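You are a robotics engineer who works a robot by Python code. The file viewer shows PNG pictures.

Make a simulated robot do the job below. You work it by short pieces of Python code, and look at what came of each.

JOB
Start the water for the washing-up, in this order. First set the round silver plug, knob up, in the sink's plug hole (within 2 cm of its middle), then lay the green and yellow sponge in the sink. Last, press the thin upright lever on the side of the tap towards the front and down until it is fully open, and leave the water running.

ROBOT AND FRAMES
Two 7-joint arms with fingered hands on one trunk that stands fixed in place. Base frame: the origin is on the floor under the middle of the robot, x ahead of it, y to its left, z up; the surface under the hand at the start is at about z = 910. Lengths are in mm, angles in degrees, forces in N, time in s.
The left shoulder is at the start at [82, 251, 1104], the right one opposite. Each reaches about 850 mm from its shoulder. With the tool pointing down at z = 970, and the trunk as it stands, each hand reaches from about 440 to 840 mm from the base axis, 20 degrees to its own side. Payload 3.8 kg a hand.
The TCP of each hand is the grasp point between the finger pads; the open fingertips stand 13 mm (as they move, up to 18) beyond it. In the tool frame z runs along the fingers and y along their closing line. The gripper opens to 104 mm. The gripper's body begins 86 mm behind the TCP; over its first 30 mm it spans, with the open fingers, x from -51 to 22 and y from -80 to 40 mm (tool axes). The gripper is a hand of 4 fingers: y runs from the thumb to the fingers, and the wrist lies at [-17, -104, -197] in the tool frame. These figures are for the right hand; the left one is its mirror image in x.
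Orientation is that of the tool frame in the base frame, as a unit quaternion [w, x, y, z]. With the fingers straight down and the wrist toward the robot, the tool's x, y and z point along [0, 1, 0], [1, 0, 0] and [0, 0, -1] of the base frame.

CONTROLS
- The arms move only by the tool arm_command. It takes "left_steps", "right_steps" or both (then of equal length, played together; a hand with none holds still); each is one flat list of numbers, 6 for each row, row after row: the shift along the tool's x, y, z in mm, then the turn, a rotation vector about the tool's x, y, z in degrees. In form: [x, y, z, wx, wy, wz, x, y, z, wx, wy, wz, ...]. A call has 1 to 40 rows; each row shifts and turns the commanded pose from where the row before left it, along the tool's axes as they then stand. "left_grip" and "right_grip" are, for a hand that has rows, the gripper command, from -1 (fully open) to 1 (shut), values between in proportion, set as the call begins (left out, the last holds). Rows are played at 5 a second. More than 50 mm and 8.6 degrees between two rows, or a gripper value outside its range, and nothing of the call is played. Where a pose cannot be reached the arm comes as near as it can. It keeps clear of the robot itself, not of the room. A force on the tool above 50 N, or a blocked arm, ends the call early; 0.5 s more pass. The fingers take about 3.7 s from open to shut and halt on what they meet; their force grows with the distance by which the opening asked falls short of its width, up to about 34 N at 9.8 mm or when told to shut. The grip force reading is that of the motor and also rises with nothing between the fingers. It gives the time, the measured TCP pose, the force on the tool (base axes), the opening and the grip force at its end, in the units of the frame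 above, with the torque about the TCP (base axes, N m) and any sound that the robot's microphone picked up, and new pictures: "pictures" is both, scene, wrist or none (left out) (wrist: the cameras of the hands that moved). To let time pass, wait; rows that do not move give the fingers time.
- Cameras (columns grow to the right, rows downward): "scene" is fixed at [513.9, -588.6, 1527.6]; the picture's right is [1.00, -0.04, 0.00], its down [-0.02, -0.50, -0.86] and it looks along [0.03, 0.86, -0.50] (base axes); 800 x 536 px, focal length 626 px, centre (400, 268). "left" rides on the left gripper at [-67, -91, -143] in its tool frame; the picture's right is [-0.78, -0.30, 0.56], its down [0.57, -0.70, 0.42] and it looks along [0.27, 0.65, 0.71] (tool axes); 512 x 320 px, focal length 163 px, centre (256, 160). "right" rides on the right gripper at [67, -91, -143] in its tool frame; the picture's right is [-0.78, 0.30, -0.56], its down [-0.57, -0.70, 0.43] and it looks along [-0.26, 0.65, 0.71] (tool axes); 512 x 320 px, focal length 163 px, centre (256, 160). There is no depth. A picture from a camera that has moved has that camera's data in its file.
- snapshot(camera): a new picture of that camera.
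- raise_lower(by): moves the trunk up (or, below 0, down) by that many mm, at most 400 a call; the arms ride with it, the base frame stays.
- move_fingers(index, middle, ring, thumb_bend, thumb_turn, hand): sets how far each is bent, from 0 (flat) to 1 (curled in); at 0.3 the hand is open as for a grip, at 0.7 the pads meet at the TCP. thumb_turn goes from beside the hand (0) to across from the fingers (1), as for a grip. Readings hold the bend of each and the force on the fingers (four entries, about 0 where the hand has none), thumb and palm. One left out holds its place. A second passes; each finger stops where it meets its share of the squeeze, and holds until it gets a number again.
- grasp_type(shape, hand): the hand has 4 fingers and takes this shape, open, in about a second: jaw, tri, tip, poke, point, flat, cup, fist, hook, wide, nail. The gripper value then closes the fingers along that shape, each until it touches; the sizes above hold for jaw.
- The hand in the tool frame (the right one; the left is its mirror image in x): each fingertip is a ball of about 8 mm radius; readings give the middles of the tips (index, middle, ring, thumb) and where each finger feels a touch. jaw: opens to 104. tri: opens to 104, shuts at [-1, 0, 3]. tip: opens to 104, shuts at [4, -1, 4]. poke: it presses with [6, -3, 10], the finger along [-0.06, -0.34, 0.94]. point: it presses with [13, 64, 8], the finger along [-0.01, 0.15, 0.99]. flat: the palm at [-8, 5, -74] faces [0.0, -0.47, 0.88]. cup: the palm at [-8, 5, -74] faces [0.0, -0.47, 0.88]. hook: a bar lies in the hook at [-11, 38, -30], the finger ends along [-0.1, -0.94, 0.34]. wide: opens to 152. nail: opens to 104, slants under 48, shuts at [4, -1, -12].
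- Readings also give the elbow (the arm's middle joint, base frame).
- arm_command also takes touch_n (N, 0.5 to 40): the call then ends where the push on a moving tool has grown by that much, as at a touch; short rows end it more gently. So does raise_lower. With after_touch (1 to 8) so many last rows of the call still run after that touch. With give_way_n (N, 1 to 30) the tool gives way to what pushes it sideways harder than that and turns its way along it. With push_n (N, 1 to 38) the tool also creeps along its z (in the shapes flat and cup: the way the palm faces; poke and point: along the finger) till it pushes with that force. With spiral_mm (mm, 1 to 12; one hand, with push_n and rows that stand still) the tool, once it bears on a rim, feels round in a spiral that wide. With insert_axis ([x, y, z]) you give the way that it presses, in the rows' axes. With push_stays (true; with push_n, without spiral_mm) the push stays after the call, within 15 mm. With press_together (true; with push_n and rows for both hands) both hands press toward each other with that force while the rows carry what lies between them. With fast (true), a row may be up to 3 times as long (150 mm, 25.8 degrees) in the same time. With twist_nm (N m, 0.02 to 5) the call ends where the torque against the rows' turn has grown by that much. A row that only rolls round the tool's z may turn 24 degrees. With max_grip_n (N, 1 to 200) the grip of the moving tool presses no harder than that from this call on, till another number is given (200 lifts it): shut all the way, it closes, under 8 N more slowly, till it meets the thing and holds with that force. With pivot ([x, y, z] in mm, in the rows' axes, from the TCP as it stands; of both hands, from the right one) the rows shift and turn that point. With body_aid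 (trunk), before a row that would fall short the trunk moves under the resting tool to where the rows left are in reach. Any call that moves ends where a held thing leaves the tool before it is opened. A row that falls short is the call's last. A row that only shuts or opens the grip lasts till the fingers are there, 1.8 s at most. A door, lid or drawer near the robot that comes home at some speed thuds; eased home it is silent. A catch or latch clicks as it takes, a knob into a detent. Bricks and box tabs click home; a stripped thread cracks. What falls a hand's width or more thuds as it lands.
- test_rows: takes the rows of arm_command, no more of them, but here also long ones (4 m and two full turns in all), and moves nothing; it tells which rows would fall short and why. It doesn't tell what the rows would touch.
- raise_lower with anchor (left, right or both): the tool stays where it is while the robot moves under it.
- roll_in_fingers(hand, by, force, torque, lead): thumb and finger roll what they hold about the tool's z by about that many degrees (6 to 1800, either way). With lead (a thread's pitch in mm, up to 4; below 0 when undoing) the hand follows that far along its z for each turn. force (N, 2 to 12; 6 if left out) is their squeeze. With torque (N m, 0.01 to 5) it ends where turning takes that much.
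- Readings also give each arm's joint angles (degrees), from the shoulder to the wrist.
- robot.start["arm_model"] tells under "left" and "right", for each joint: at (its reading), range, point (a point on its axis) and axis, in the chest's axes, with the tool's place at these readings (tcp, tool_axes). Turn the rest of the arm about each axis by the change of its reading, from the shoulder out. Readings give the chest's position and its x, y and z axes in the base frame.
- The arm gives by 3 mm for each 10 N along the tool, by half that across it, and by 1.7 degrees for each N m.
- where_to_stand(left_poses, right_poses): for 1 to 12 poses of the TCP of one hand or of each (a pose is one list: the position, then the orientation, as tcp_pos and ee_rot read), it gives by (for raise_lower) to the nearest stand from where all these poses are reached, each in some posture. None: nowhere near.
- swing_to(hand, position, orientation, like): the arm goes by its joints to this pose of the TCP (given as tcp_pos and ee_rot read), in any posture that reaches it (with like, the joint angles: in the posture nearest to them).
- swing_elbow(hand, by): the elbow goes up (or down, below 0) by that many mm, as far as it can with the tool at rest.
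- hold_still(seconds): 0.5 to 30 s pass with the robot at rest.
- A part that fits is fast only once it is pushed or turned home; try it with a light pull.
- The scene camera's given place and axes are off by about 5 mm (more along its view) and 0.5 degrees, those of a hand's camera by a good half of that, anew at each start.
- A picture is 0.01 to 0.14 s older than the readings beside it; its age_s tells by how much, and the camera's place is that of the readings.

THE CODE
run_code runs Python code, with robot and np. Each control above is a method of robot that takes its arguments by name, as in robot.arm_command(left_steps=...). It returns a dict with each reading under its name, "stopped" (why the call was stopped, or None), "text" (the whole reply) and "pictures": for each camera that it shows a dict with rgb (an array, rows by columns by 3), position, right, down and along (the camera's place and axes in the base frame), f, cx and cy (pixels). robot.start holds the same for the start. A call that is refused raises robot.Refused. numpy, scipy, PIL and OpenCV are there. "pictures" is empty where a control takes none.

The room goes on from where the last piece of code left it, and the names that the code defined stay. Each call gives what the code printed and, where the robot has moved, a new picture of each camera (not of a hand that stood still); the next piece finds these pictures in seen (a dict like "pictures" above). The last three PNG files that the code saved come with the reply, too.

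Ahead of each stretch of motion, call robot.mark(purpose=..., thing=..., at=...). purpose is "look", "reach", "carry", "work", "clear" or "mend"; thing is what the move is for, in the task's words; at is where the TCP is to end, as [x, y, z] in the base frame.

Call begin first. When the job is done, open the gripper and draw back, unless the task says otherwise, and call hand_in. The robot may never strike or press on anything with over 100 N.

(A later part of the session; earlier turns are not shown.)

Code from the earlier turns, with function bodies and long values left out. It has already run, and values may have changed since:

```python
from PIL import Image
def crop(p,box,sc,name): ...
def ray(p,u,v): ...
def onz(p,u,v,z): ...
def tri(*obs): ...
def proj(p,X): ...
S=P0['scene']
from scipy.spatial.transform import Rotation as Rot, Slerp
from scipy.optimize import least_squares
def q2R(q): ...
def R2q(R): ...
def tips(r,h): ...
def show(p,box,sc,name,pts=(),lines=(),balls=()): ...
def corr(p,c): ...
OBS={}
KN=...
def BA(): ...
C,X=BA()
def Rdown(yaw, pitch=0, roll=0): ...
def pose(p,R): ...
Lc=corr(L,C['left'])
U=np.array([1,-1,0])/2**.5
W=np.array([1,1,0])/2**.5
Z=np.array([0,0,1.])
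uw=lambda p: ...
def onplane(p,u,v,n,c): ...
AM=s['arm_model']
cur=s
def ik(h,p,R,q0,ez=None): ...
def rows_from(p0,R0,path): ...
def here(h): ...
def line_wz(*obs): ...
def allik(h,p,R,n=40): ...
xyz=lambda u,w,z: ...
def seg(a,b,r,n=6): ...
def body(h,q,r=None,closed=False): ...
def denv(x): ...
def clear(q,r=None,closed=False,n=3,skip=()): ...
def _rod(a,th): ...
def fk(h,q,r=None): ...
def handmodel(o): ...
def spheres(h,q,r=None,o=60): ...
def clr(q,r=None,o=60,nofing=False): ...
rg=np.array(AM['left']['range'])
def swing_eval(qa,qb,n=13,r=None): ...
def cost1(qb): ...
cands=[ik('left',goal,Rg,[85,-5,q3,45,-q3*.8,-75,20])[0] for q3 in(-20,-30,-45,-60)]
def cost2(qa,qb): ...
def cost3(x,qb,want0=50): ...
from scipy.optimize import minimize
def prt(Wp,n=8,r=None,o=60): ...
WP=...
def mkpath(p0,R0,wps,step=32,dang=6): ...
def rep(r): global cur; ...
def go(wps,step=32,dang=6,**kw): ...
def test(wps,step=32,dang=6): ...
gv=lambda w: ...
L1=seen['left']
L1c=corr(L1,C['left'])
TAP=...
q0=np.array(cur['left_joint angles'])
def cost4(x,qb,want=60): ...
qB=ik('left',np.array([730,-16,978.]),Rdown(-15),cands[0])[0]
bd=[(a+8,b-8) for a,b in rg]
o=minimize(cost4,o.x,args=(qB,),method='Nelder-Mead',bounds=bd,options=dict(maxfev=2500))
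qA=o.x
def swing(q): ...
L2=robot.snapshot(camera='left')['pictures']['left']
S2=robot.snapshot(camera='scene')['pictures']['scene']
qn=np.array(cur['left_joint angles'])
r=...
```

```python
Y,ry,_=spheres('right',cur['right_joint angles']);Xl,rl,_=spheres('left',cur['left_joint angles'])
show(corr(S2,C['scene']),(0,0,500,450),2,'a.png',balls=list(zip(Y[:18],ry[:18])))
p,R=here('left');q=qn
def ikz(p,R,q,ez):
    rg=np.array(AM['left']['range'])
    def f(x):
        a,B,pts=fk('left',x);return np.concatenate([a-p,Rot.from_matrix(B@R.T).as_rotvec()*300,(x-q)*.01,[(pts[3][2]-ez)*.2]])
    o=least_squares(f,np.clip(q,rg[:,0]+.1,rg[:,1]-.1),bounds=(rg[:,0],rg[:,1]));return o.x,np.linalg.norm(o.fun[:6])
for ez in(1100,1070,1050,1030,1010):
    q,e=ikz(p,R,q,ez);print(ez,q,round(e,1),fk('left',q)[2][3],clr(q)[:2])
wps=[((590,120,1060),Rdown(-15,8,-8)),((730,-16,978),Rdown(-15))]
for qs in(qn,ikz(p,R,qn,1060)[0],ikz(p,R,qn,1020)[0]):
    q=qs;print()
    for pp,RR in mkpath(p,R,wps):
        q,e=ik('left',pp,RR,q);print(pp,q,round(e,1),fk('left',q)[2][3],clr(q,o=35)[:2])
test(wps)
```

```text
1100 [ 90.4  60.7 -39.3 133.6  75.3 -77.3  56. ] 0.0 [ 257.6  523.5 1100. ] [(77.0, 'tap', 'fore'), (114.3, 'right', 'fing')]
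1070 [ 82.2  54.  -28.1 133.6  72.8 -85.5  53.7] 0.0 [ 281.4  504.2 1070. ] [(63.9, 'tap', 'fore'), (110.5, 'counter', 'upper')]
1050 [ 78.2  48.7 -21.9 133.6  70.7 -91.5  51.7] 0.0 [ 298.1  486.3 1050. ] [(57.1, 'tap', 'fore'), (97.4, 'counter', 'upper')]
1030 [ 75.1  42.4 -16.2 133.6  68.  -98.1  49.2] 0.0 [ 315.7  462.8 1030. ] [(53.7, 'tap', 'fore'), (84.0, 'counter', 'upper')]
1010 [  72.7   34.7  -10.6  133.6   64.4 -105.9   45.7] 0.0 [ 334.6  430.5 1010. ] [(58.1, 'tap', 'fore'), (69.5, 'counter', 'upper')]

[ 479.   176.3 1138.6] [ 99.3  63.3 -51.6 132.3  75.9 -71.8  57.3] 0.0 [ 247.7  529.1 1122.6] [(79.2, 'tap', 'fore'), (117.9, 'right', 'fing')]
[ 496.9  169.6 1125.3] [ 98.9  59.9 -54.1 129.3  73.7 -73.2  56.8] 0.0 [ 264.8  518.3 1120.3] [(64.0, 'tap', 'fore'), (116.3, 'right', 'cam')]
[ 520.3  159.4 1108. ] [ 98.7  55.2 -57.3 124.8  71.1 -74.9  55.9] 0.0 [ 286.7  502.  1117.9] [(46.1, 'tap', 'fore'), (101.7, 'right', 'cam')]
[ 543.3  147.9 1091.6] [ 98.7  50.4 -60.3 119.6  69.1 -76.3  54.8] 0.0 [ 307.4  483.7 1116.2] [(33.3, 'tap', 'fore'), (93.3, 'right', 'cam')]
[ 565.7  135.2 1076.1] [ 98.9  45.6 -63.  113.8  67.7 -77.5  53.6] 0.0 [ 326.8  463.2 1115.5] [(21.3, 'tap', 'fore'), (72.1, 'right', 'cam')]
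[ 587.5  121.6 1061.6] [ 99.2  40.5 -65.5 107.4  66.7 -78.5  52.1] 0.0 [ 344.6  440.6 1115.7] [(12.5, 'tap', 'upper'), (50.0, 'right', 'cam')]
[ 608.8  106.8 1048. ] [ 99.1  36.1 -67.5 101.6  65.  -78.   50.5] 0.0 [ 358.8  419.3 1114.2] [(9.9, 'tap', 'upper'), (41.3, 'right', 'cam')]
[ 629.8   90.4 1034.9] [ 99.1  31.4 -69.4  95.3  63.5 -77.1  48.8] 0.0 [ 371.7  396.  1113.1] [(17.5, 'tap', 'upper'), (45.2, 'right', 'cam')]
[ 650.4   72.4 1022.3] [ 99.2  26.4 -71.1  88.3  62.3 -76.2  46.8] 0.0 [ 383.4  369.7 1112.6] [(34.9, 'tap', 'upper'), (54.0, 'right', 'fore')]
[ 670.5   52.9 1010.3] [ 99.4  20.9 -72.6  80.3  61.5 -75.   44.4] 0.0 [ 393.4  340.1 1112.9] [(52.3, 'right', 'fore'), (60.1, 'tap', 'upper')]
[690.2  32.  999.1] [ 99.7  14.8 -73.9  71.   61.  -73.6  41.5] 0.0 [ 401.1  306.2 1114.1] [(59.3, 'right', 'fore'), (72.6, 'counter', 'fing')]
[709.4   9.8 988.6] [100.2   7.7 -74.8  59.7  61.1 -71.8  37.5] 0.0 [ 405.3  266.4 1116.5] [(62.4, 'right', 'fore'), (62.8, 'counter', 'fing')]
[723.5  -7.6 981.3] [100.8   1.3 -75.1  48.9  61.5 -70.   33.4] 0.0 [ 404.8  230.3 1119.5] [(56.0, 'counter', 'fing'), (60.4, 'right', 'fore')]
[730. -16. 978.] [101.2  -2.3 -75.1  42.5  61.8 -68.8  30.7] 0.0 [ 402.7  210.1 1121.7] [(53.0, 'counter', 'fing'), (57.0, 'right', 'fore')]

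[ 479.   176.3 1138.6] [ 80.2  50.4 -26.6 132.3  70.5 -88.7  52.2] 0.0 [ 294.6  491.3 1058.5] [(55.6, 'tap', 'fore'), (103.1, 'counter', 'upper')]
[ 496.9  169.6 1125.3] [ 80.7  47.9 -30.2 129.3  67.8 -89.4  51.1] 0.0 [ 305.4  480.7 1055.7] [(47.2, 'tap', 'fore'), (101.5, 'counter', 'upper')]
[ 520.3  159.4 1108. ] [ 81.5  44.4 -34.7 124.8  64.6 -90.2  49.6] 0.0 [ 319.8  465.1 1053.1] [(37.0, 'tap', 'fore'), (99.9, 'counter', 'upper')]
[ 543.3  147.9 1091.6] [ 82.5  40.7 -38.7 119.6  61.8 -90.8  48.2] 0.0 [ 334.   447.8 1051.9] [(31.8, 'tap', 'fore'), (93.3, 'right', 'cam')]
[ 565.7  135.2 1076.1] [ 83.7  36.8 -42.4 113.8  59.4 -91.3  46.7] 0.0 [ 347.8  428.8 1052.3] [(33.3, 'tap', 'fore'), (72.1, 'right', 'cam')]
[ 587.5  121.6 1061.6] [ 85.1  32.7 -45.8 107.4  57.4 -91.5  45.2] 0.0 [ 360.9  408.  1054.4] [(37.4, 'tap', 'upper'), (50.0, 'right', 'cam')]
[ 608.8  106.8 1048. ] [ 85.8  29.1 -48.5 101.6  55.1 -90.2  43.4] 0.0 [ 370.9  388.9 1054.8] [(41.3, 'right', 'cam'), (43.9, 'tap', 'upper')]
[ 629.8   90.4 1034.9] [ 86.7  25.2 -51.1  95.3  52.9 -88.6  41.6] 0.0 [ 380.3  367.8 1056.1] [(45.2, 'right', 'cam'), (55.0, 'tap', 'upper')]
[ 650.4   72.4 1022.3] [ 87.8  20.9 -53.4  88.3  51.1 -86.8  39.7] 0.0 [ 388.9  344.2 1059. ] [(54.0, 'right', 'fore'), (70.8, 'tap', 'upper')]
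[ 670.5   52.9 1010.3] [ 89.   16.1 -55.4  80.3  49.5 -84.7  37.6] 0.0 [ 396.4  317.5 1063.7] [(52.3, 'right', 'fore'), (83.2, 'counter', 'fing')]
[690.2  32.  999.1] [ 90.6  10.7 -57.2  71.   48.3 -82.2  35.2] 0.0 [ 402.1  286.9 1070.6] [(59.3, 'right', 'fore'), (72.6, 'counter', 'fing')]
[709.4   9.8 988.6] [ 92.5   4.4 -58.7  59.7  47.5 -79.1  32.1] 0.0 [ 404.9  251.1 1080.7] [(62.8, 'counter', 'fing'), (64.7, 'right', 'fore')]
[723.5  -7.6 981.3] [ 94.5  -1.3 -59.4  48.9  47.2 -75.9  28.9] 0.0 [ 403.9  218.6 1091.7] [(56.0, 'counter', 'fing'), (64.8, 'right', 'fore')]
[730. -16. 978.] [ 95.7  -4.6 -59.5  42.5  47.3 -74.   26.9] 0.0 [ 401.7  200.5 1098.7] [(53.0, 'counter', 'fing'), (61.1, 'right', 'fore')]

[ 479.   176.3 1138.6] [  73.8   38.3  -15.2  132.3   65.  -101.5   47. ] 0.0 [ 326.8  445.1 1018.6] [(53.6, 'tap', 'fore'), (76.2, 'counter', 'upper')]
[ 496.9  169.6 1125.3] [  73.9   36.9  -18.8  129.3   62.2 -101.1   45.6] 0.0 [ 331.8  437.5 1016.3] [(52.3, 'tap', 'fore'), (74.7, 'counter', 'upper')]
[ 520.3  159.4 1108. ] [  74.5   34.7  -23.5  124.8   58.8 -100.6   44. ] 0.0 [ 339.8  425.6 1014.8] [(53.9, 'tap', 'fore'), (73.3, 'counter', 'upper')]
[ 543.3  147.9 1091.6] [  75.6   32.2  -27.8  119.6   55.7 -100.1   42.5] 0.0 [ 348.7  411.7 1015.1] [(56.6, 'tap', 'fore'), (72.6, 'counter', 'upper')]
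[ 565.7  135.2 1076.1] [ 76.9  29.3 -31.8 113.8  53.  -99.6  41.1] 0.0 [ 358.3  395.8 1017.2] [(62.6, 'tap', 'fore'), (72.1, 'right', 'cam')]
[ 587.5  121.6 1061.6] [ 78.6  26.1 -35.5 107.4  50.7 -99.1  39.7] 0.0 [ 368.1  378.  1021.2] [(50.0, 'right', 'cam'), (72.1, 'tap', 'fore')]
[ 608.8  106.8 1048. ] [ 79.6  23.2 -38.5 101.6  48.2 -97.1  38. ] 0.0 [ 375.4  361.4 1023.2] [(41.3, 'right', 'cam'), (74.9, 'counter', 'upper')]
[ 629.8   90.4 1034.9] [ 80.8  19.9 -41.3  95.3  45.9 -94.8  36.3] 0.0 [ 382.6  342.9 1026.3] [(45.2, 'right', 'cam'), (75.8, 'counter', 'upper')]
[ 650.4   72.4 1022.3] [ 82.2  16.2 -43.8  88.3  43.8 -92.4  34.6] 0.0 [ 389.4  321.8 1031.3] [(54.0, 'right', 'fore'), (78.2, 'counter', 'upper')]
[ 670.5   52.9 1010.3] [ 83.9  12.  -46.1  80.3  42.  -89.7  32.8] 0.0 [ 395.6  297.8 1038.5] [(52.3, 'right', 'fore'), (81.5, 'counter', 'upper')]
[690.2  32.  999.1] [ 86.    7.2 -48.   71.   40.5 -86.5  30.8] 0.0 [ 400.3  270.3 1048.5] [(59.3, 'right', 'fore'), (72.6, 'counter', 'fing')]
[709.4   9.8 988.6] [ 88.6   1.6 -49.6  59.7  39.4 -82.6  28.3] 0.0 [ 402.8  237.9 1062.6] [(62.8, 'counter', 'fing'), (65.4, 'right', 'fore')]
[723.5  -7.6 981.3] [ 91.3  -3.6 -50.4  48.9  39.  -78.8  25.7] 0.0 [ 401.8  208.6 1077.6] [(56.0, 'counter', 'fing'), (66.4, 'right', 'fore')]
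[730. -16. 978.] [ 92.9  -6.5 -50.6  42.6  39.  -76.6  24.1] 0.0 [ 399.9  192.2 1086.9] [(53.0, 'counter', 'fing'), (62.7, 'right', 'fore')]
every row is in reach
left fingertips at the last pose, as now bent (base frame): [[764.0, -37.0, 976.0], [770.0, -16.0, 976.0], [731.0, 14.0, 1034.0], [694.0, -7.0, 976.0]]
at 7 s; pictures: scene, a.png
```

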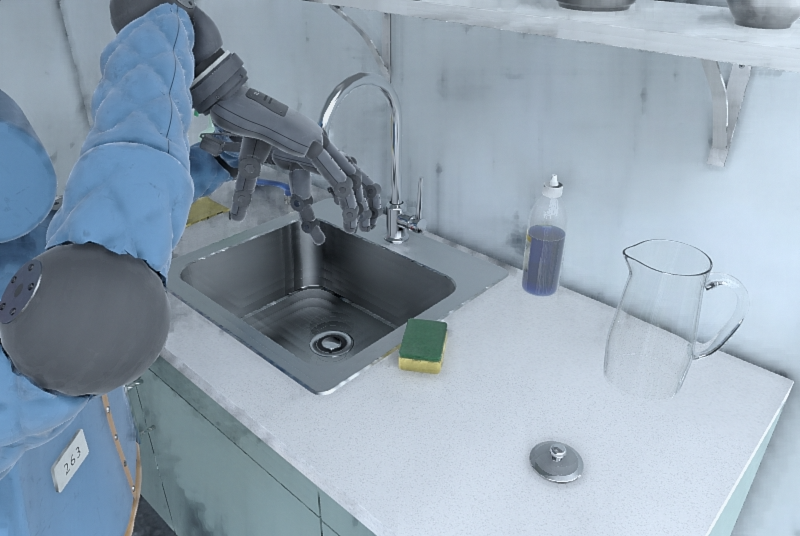

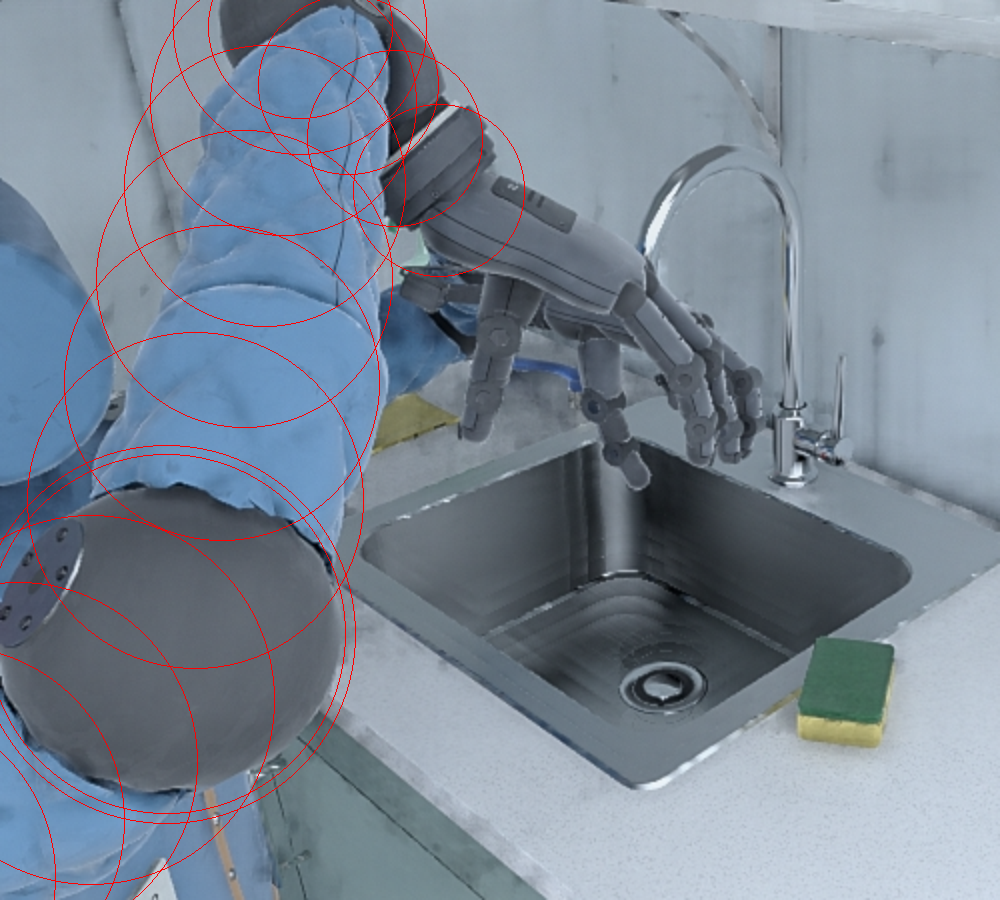

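```python
r=rep(robot.swing_elbow(hand='left',by=-105))
if r['stopped'] is None and r['left_elbow'][2]<1045:
    go([((590,130,1040),Rdown(-15,10,-8)),((733,-18,972),Rdown(-15))],left_grip=gv(42))
```

```text
t 8.3 stopped None | tcp [ 470.7  179.6 1144.8] z [0.3, -0.349, -0.888] yaw -16.8
  F [-0.1, 0.5, -0.1] w 60.8 grip 0.0 [0.0, 0.1, 0.0, 0.0, 0.0, 0.0] tips [[-9.8, 38.4, 3.9], [10.0, 37.5, 3.8], [30.4, -7.1, -53.8], [0.7, -37.7, 3.1]]
  q [75.1, 40.2, -14.4, 134.1, 67.6, -101.0, 48.9] elbow [320.3, 452.5, 1028.2] chest [66.8, 0.3, 1105.8] [(53.1, 'tap', 'fore'), (80.5, 'counter', 'upper'), (112.1, 'right', 'fing')]
t 12.2 stopped None | tcp [733.9 -19.  975.5] z [0.008, 0.003, -1.0] yaw -15.2
  F [0.3, 0.5, -0.3] w 42.8 grip 0.0 [0.0, 0.1, 0.0, 0.1, 0.0, 0.0] tips [[-9.4, 28.2, 3.6], [10.7, 27.9, 3.5], [30.4, -7.1, -53.8], [-0.8, -29.9, 3.2]]
  q [94.5, -5.1, -56.3, 43.4, 43.6, -75.1, 26.2] elbow [400.7, 197.7, 1091.8] chest [68.7, 0.5, 1106.7] [(52.4, 'counter', 'fing'), (62.0, 'right', 'fore'), (72.3, 'jug', 'fing')]
  > left joints allow a turn about the tool's z of: [30.0, -30.0]
at 12 s; pictures: scene, left
```

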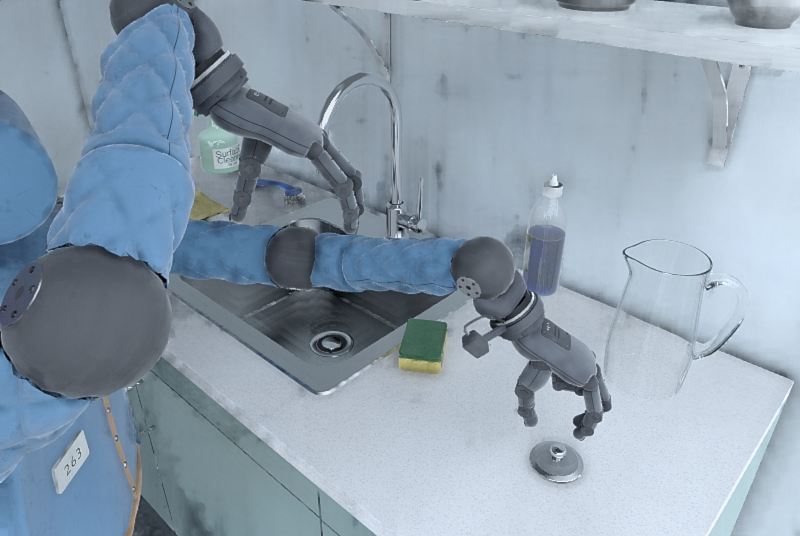

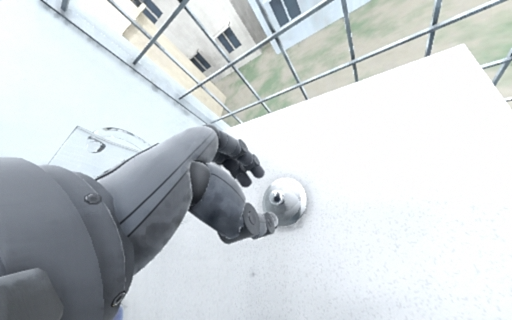

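```python
L3=seen['left'];S3=seen['scene'];st3=dict(cur)
circ=lambda c,r:[np.array(c)+r*np.array([np.cos(a),np.sin(a),0]) for a in np.linspace(0,2*np.pi,50)]
k=X['knob']
show(corr(L3,C['left']),(220,140,330,250),9,'a.png',balls=[(t,8) for t in tips(cur,'left')],lines=[circ(k,9.5),circ((k[0],k[1],910),32)])
show(corr(S3,C['scene']),(500,380,620,495),9,'b.png',balls=[(t,8) for t in tips(cur,'left')],lines=[circ(k,9.5),circ((k[0],k[1],910),32)])
crop(L3,(250,165,320,235),14,'c.png')
```

```text
at 12 s; pictures: a.png, b.png, c.png
```

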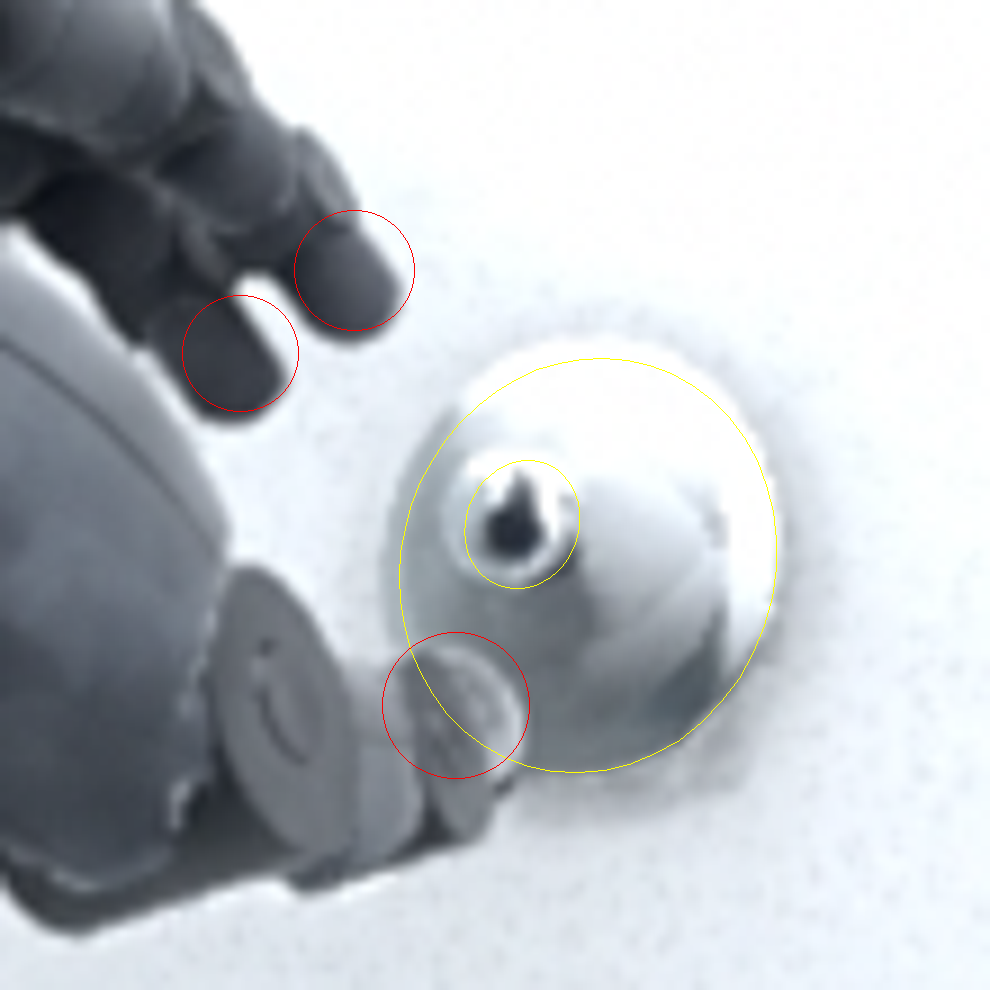

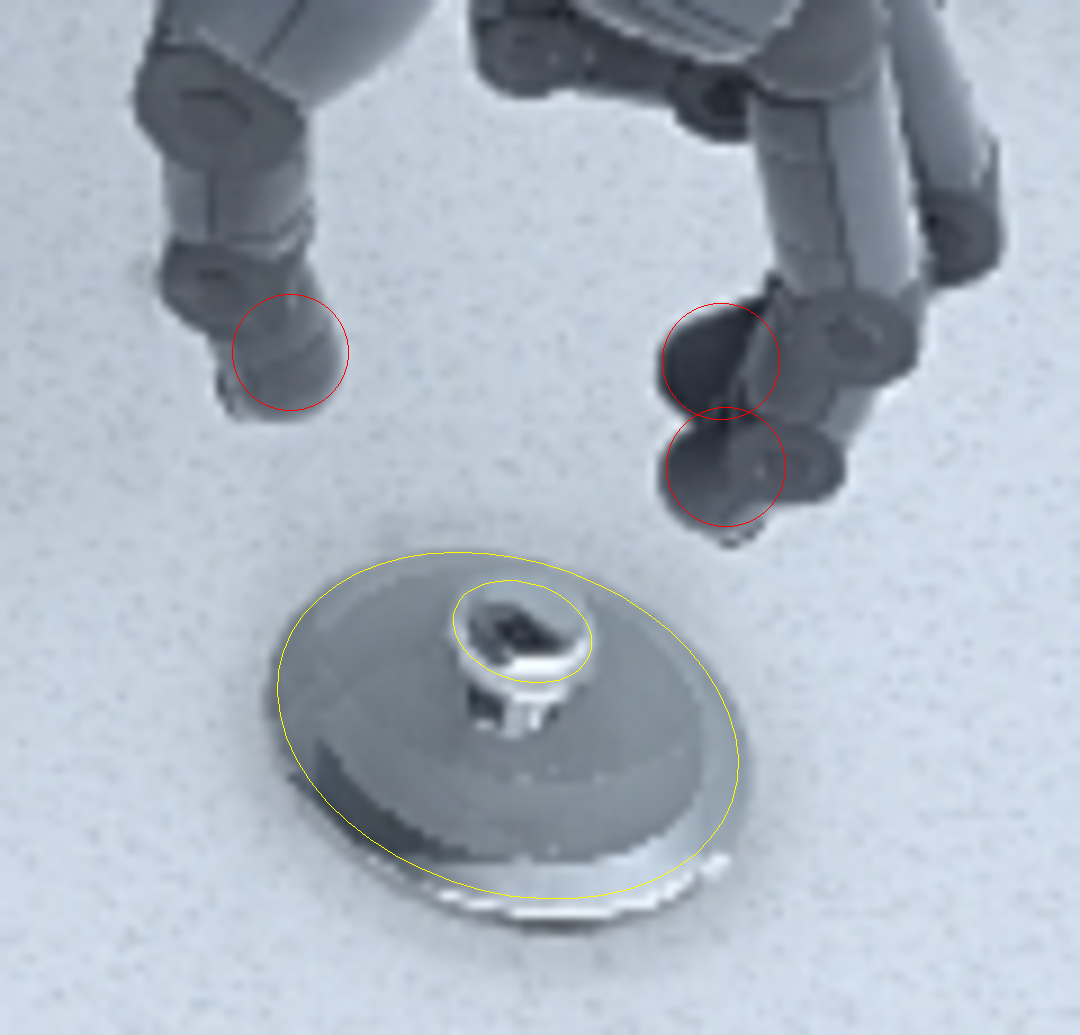

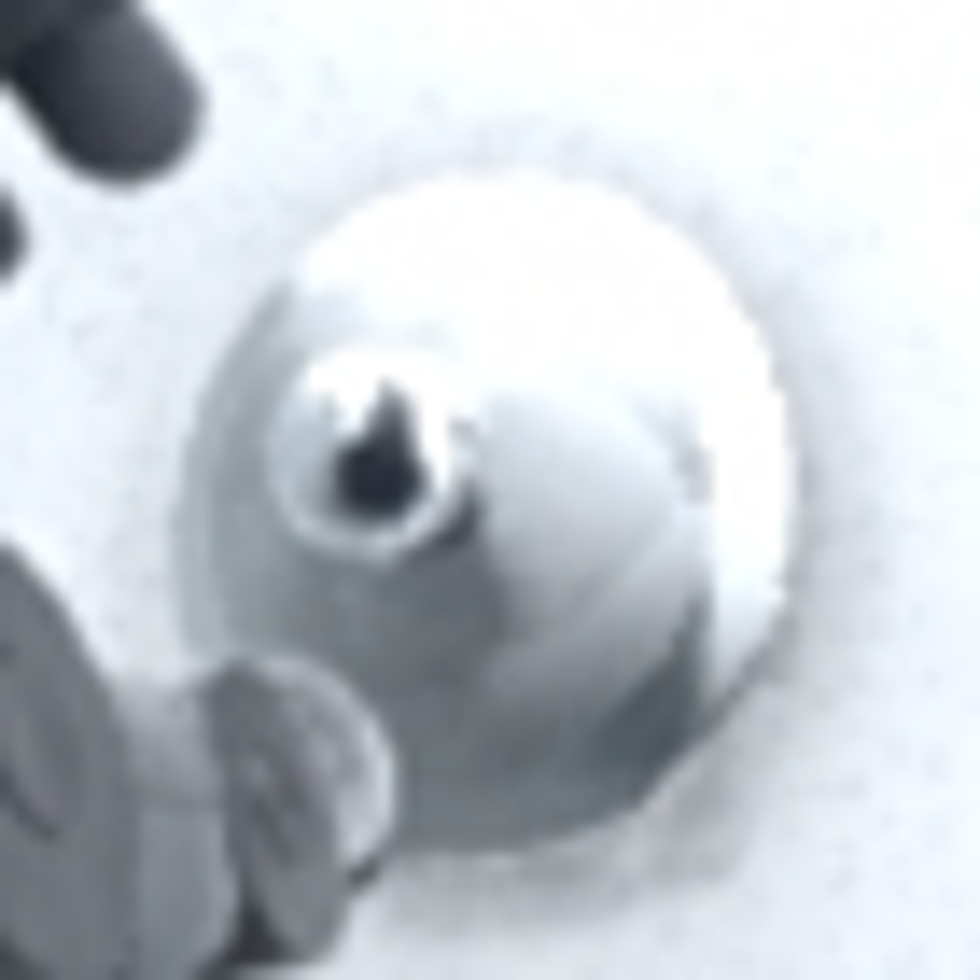

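```python
OBS['knob']+= [('left',L3,(276.3,197.3),.5)]
OBS['disc']=[('scene',S,(556.2,461.6),.5),('left',L3,(284.6,201.6),.5),('left',L2,(305.7,171),.7)]
OBS['drain']+=[('left',L1,(284.5,303),.8)]
tp=tips(st3,'left')
KN+=[('scene',S3,(531.2,419.8),tp[3],1),('scene',S3,(579.9,432.4),tp[0],1),('scene',S3,(579.7,420.6),tp[1],1),('left',L3,(258.3,171.3),tp[0],1),('left',L3,(245.3,180.5),tp[1],1)]
C,X=BA()
for k in C: print(k,C[k].round(2).tolist())
for k in X: print(k,X[k])
```

```text
cost 19.4911464176704 52
scene [2.04, -2.74, 7.0, -0.03, 0.23, -0.15]
right [1.52, 0.98, -1.37, -0.02, 0.12, -0.17]
left [-0.27, -1.92, 0.0, 0.2, -0.17, 0.02]
sp0 [567.3 254.9 938.2]
sp1 [628.3 243.2 938. ]
sp2 [608.2 152.7 937.4]
sp3 [547.4 166.3 937.3]
drain [420.2 462.1 737.6]
knob [741.1 -23.5 930.3]
sinkFR [431.2 113.1 910. ]
sinkBR [770.7 450.6 910. ]
lever [ 602.9  552.5 1063.7]
disc [740.1 -24.4 910.2]
at 12 s; pictures: none, as the robot has not moved
```

```python
robot.mark(purpose='reach',thing='round silver plug',at=[741,-24,931.5])
go([((741.2,-24.2,931.5),Rdown(-15))],step=14,touch_n=4,pictures='none');
L4=robot.snapshot(camera='left')['pictures']['left'];S4=robot.snapshot(camera='scene')['pictures']['scene'];k=X['knob']
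show(corr(L4,C['left']),(210,140,320,250),8,'a.png',balls=[(t,8) for t in tips(cur,'left')],lines=[circ(k,9.5)])
show(corr(S4,C['scene']),(500,390,620,500),8,'b.png',balls=[(t,8) for t in tips(cur,'left')],lines=[circ(k,9.5)])
```

```text
t 14.6 stopped None | tcp [741.  -23.6 929.9] z [-0.004, 0.002, -1.0] yaw -15.1
  F [-0.3, -0.2, 0.2] w 42.8 grip 0.2 [0.5, 0.0, 0.0, 0.1, 0.1, 0.0] tips [[-9.4, 28.2, 3.6], [10.7, 27.9, 3.5], [30.4, -7.1, -53.8], [-0.8, -29.9, 3.2]]
  q [95.3, -5.3, -69.1, 38.5, 53.5, -66.6, 28.3] elbow [399.2, 191.7, 1091.3] chest [67.8, 0.5, 1105.6] [(7.8, 'counter', 'fing'), (72.7, 'jug', 'fing'), (86.8, 'right', 'fore')]
  > left_touch: [[-13.4, 30.9, 13.3], -, -, -]
  > left joints allow a turn about the tool's z of: [20.0, -30.0]
at 15 s; pictures: scene, left, a.png, b.png
```

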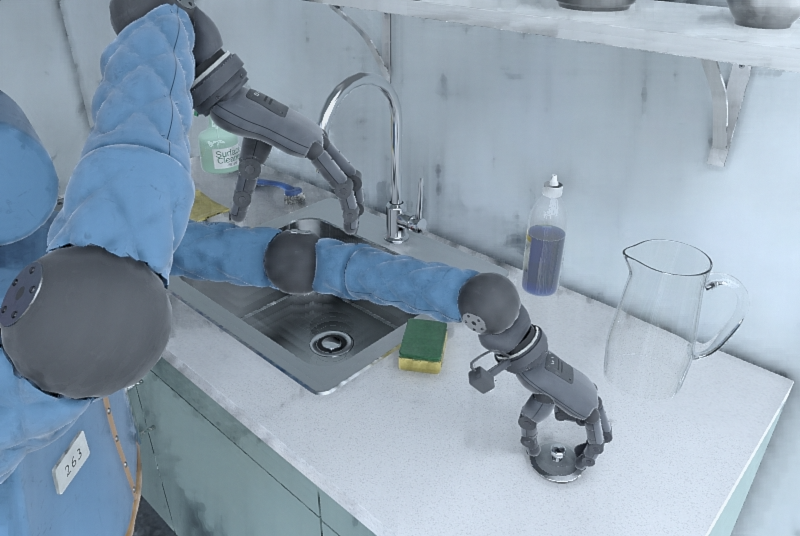

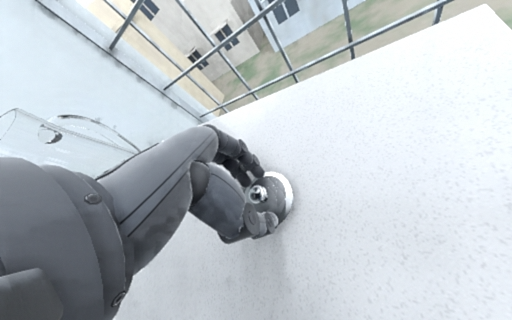

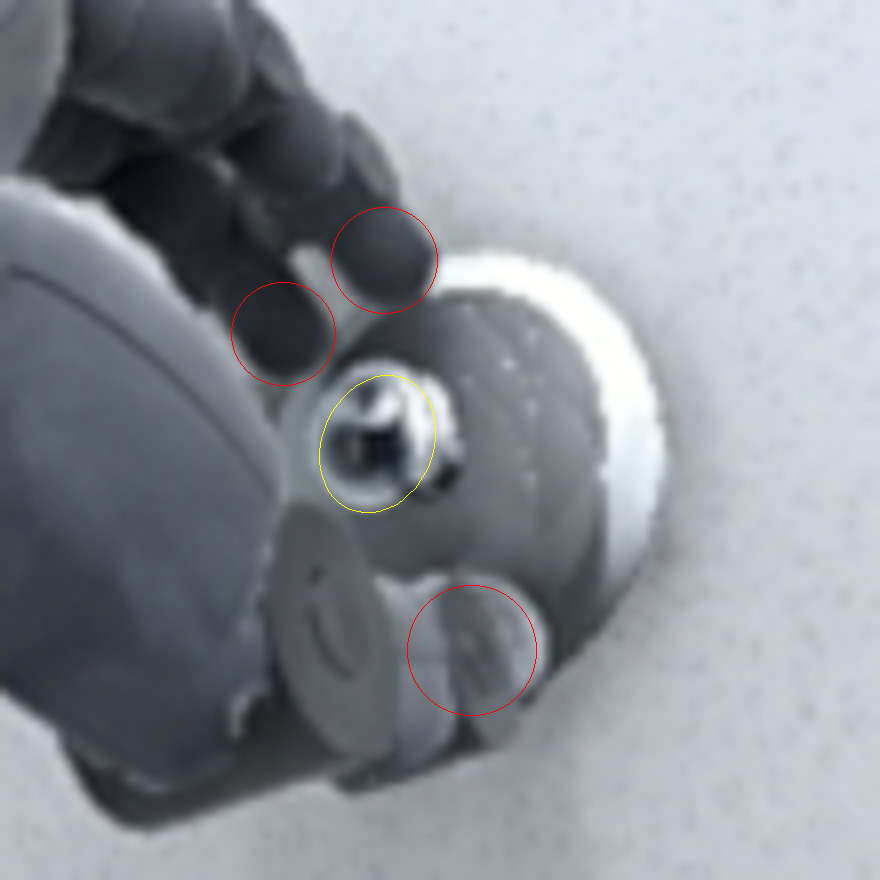

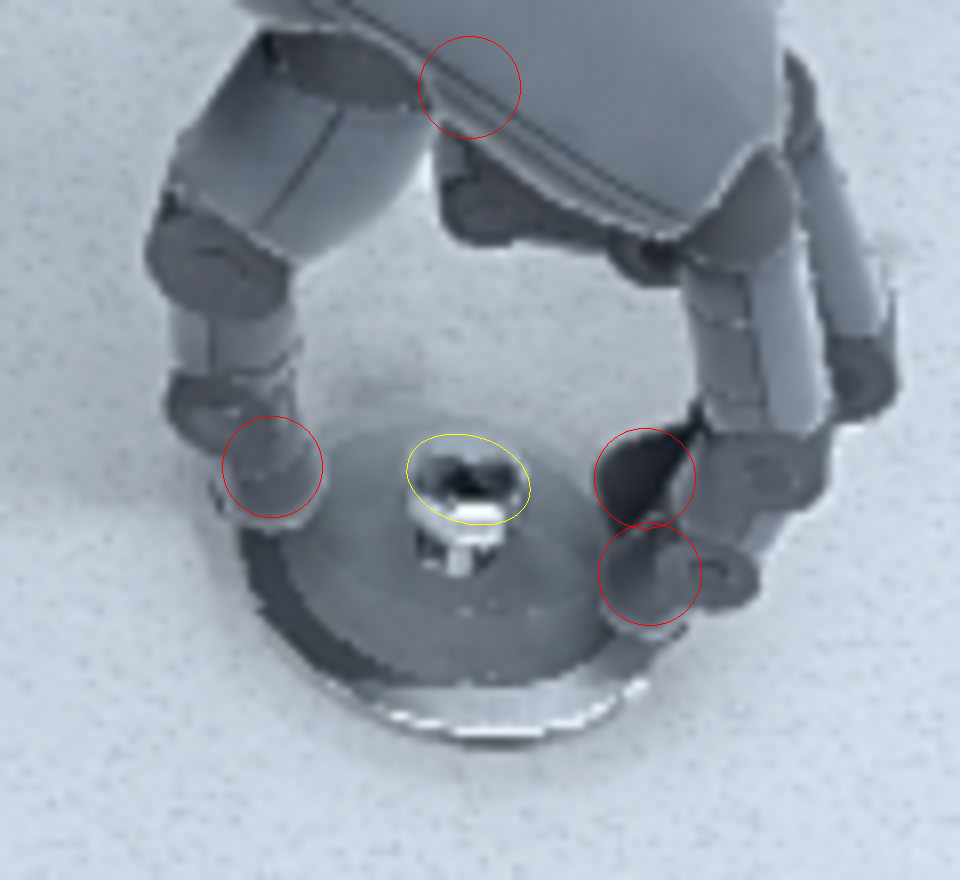

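```python
print(tri((corr(L4,C['left']),257.3,194.6),(corr(S4,C['scene']),558.5,450.6)))
r=rep(robot.arm_command(left_steps=[-0.5,0.5,-2.8,0,0,0]+[0]*6*7,left_grip=1,max_grip_n=12))
L5=robot.snapshot(camera='left')['pictures']['left'];S5=robot.snapshot(camera='scene')['pictures']['scene']
show(corr(L5,C['left']),(210,140,320,250),8,'a.png')
show(corr(S5,C['scene']),(500,390,620,500),8,'b.png')
```

```text
(array([741. , -24.4, 930.5]), [0.4, 0.4])
t 16.7 stopped None | tcp [740.9 -24.4 932.1] z [-0.004, 0.002, -1.0] yaw -15.2
  F [0.5, 0.2, 0.8] w 12.5 grip 9.0 [4.5, 3.8, 0.0, 0.0, 7.8, 0.0] tips [[-8.0, 13.4, 3.8], [11.7, 12.4, 4.5], [30.1, -6.8, -57.3], [0.3, -15.7, 3.9]]
  q [95.5, -5.3, -68.9, 38.7, 53.5, -67.0, 28.3] elbow [400.8, 194.9, 1093.0] chest [67.8, 0.4, 1105.6] [(10.7, 'counter', 'fing'), (73.7, 'jug', 'fing'), (84.6, 'right', 'fore')]
  > left_mean force: [0.31, -0.1, 0.04]
  > left_touch: [[-4.6, 8.8, 3.4], [7.4, 8.0, 3.9], -, [-0.4, -10.2, 2.1]]
  > left joints allow a turn about the tool's z of: [20.0, -30.0]
at 17 s; pictures: scene, left, a.png, b.png
```

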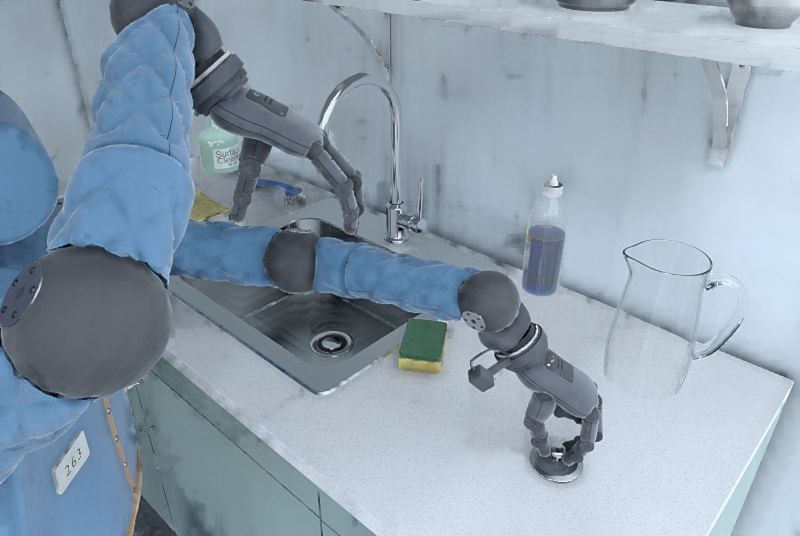

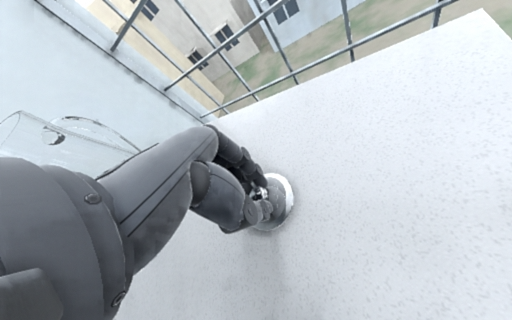

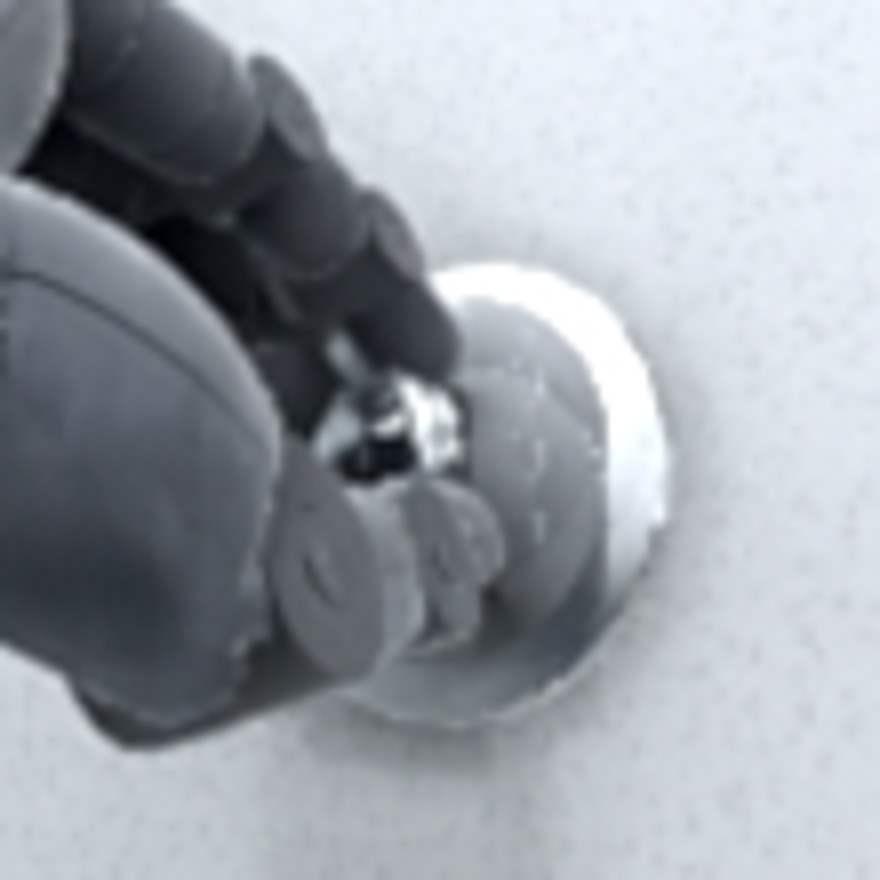

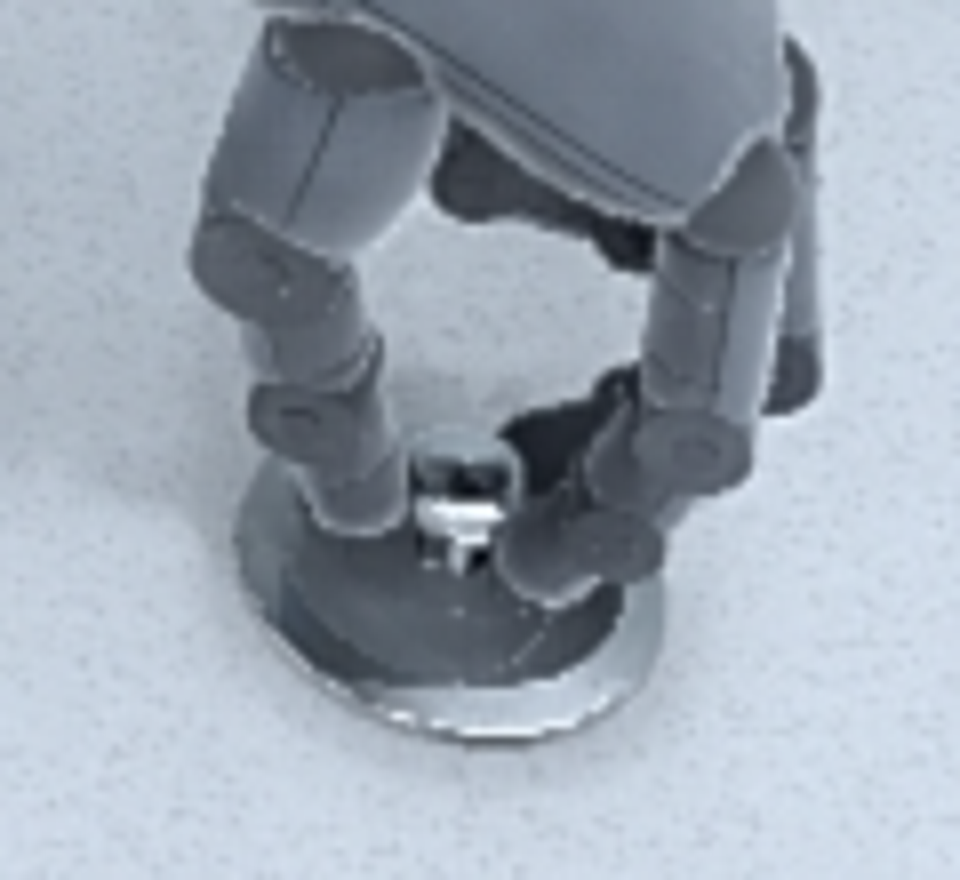

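```python
def state(by):
    r=dict(cur);x=np.interp(by,[0,100,200,300,400],[67.8,43,27,17,15]);pt=np.interp(by,[0,100,200,300,400],[9.7,5,2,0,0])
    r['chest position']=[x,0.5,1106+by];r['chest axes']=Rot.from_euler('y',pt,degrees=True).as_matrix().T;return r
def ikr(p,R,q0,r,ez=None):
    q0=np.clip(np.array(q0,float),rg[:,0]+.1,rg[:,1]-.1)
    def f(q):
        a,B,pts=fk('left',q,r);e=[a-p,Rot.from_matrix(B@R.T).as_rotvec()*300,(q-q0)*.02]
        if ez is not None:e.append([(pts[3][2]-ez)*.3])
        return np.concatenate(e)
    o=least_squares(f,q0,bounds=(rg[:,0],rg[:,1]));return o.x,np.linalg.norm(o.fun[:6])
def sim(q,wps,r=None,name='',o=35,verbose=False,path=None):
    r=r or cur;p,R,_=fk('left',q,r);worst={};em=0;lm=99
    for pp,RR in (path or mkpath(p,R,wps)):
        q,e=ikr(pp,RR,q,r);em=max(em,e);lm=min(lm,(q-rg[:,0]).min(),(rg[:,1]-q).min());c=clr(q,r,o,nofing=True)
        if verbose: print('    ',pp,q,fk('left',q,r)[2][3],c[:2])
        for v,k,n in c:
            if v<worst.get(k,(999,))[0]: worst[k]=(v,k,n)
    print(' ',name,'q',q,'elbow',fk('left',q,r)[2][3],'err',round(em,1),'lim',round(lm),sorted(worst.values())[:3]);return q
def Rlever(a,yw=0):
    z=-U*np.cos(np.radians(a))-Z*np.sin(np.radians(a));y=W;R=np.array([np.cross(y,z),y,z]).T
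    return Rot.from_euler('z',yw,degrees=True).as_matrix()@R
def lever_pose(th,R,rad=78,tip=(-13,64,8)):
    return xyz(25,817-rad*np.sin(np.radians(th)),960+rad*np.cos(np.radians(th)))-R@np.array(tip),R
D=X['drain']
for by in(0,150,250):
    print('by',by);q=np.array(cur['left_joint angles'])
    q=sim(q,[((735,-19,975),Rdown(-15)),((660,70,1000),Rdown(-10))],name='lift')
    p,R,_=fk('left',q)
    for b in np.linspace(0,by,6): r=state(b);q,e=ikr(p,R,q,r)
    print('  raised',q,e,fk('left',q,r)[2][3])
    q=sim(q,[((500,290,985),Rdown(5)),((440,400,880),Rdown(15)),((420,462,800),Rdown(20)),((420,462,757),Rdown(20))],r,'drain')
    q=sim(q,[((420,462,800),Rdown(20)),((440,400,880),Rdown(12)),((500,290,985),Rdown(-5)),((585,207,985),Rdown(-12)),((588,205,930),Rdown(-12))],r,'sponge')
    q=sim(q,[((585,207,975),Rdown(-12)),((500,340,965),Rdown(10)),((480,375,880),Rdown(20)),((480,375,757),Rdown(20))],r,'lay')
    RL=Rlever(35)
    q=sim(q,[((480,375,900),Rdown(20)),((520,360,1000),Rdown(30)),(lever_pose(-15,RL)[0]+U*60,RL),lever_pose(-15,RL)],r,'tolever')
    q=sim(q,[lever_pose(t,RL) for t in(10,35,60,85)],r,'press')
```

```text
by 0
  lift q [ 95.1  19.6 -66.   82.3  54.7 -86.3  45.9] elbow [ 396.9  332.1 1091. ] err 0.0 lim 18 [(45.4, 'right', 'fore'), (69.9, 'tap', 'upper'), (86.4, 'jug', 'palm')]
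  raised [ 95.   19.6 -66.1  82.3  54.7 -86.3  45.9] 4.615038535257195e-13 [ 396.9  332.2 1091.3]
  drain q [ 58.4  93.9 -82.2 125.6  28.8 -48.   82. ] elbow [  92.4  573.2 1102.5] err 0.0 lim 8 [(19.9, 'tap', 'upper'), (46.7, 'right', 'fore'), (67.2, 'counter', 'fore')]
  sponge q [ 83.2  48.2 -65.  109.7  57.6 -79.1  45.2] elbow [ 312.9  472.3 1050.5] err 0.0 lim 8 [(19.7, 'tap', 'fore'), (67.9, 'counter', 'cam'), (135.6, 'right', 'cam')]
  lay q [ 59.4  75.6 -75.6 123.8  29.8 -66.1  82.9] elbow [ 171.3  554.8 1040.6] err 0.0 lim 13 [(21.0, 'tap', 'fore'), (48.8, 'counter', 'cam'), (142.6, 'right', 'cam')]
  tolever q [ 119.7   45.3 -110.4   75.3   46.5 -115.    39.2] elbow [ 319.   459.3 1179.4] err 0.0 lim 0 [(-20.8, 'tap', 'fore'), (48.8, 'counter', 'cam'), (70.0, 'wall', 'palm')]
  press q [ 130.7   42.9 -133.4   99.9   68.  -114.4   68.9] elbow [ 309.3  453.2 1216.5] err 0.0 lim 0 [(-17.0, 'tap', 'fore'), (72.2, 'counter', 'cam'), (83.1, 'wall', 'palm')]
by 150
  lift q [ 95.1  19.6 -66.   82.3  54.7 -86.3  45.9] elbow [ 396.9  332.1 1091. ] err 0.0 lim 18 [(45.4, 'right', 'fore'), (69.9, 'tap', 'upper'), (86.4, 'jug', 'palm')]
  raised [ 77.1  18.1 -73.9  73.6  46.3 -68.8  46. ] 0.0005948457942887293 [ 356.5  322.8 1175.8]
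  drain q [ 37.6  72.8 -81.5  99.7  10.2 -39.4  94.4] elbow [ 124.5  549.  1156.7] err 0.0 lim 20 [(49.7, 'tap', 'upper'), (67.9, 'counter', 'cam'), (134.4, 'jug', 'palm')]
  sponge q [ 66.2  44.2 -75.   96.7  44.9 -59.8  45.8] elbow [ 278.3  453.9 1148.2] err 0.0 lim 20 [(40.2, 'tap', 'fore'), (67.9, 'counter', 'cam'), (180.0, 'shelf', 'upper')]
  lay q [ 42.5  59.  -79.4  96.9  14.8 -51.6  88.8] elbow [ 176.2  511.3 1111.8] err 0.0 lim 25 [(40.7, 'tap', 'fore'), (48.8, 'counter', 'cam'), (184.4, 'shelf', 'upper')]
  tolever q [  85.2   40.3  -90.1   62.9   29.1 -108.3   42. ] elbow [ 313.7  435.7 1218.3] err 0.0 lim 7 [(-0.8, 'tap', 'fore'), (48.8, 'counter', 'cam'), (70.0, 'wall', 'palm')]
  press q [  88.7   42.1 -109.6   84.4   45.7 -113.9   67.9] elbow [ 307.6  445.1 1225.2] err 0.0 lim 0 [(-0.0, 'tap', 'fore'), (72.2, 'counter', 'cam'), (83.1, 'wall', 'palm')]
by 250
  lift q [ 95.1  19.6 -66.   82.3  54.7 -86.3  45.9] elbow [ 396.9  332.1 1091. ] err 0.0 lim 18 [(45.4, 'right', 'fore'), (69.9, 'tap', 'upper'), (86.4, 'jug', 'palm')]
  raised [ 67.6  13.6 -77.6  60.9  42.  -55.9  44.8] 0.0018365831465847662 [ 335.1  297.7 1236.1]
  drain q [ 27.   57.1 -76.7  75.8   1.1 -30.   97.8] elbow [ 132.4  504.8 1181. ] err 0.0 lim 31 [(57.4, 'tap', 'fore'), (67.9, 'counter', 'cam'), (134.4, 'jug', 'palm')]
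  sponge q [ 57.7  38.1 -80.3  82.2  38.8 -46.6  46.6] elbow [ 268.6  425.7 1212.3] err 0.0 lim 32 [(52.2, 'tap', 'fore'), (67.9, 'counter', 'cam'), (141.0, 'shelf', 'upper')]
  lay q [ 34.   45.3 -78.3  72.1   7.  -39.1  91.4] elbow [ 179.   458.6 1153.1] err 0.0 lim 37 [(48.5, 'tap', 'fore'), (48.8, 'counter', 'cam'), (148.6, 'shelf', 'upper')]
  tolever q [ 71.9  31.3 -87.2  45.4  24.5 -96.9  45.2] elbow [ 314.  392. 1264.] err 3.8 lim 9 [(34.6, 'tap', 'fore'), (48.8, 'counter', 'cam'), (70.0, 'wall', 'palm')]
  press q [  62.6   35.2  -87.5   67.2   24.7 -109.3   60.9] elbow [ 286.   411.6 1225.2] err 0.0 lim 4 [(32.6, 'tap', 'fore'), (72.2, 'counter', 'cam'), (83.1, 'wall', 'palm')]
at 17 s; pictures: none, as the robot has not moved
```

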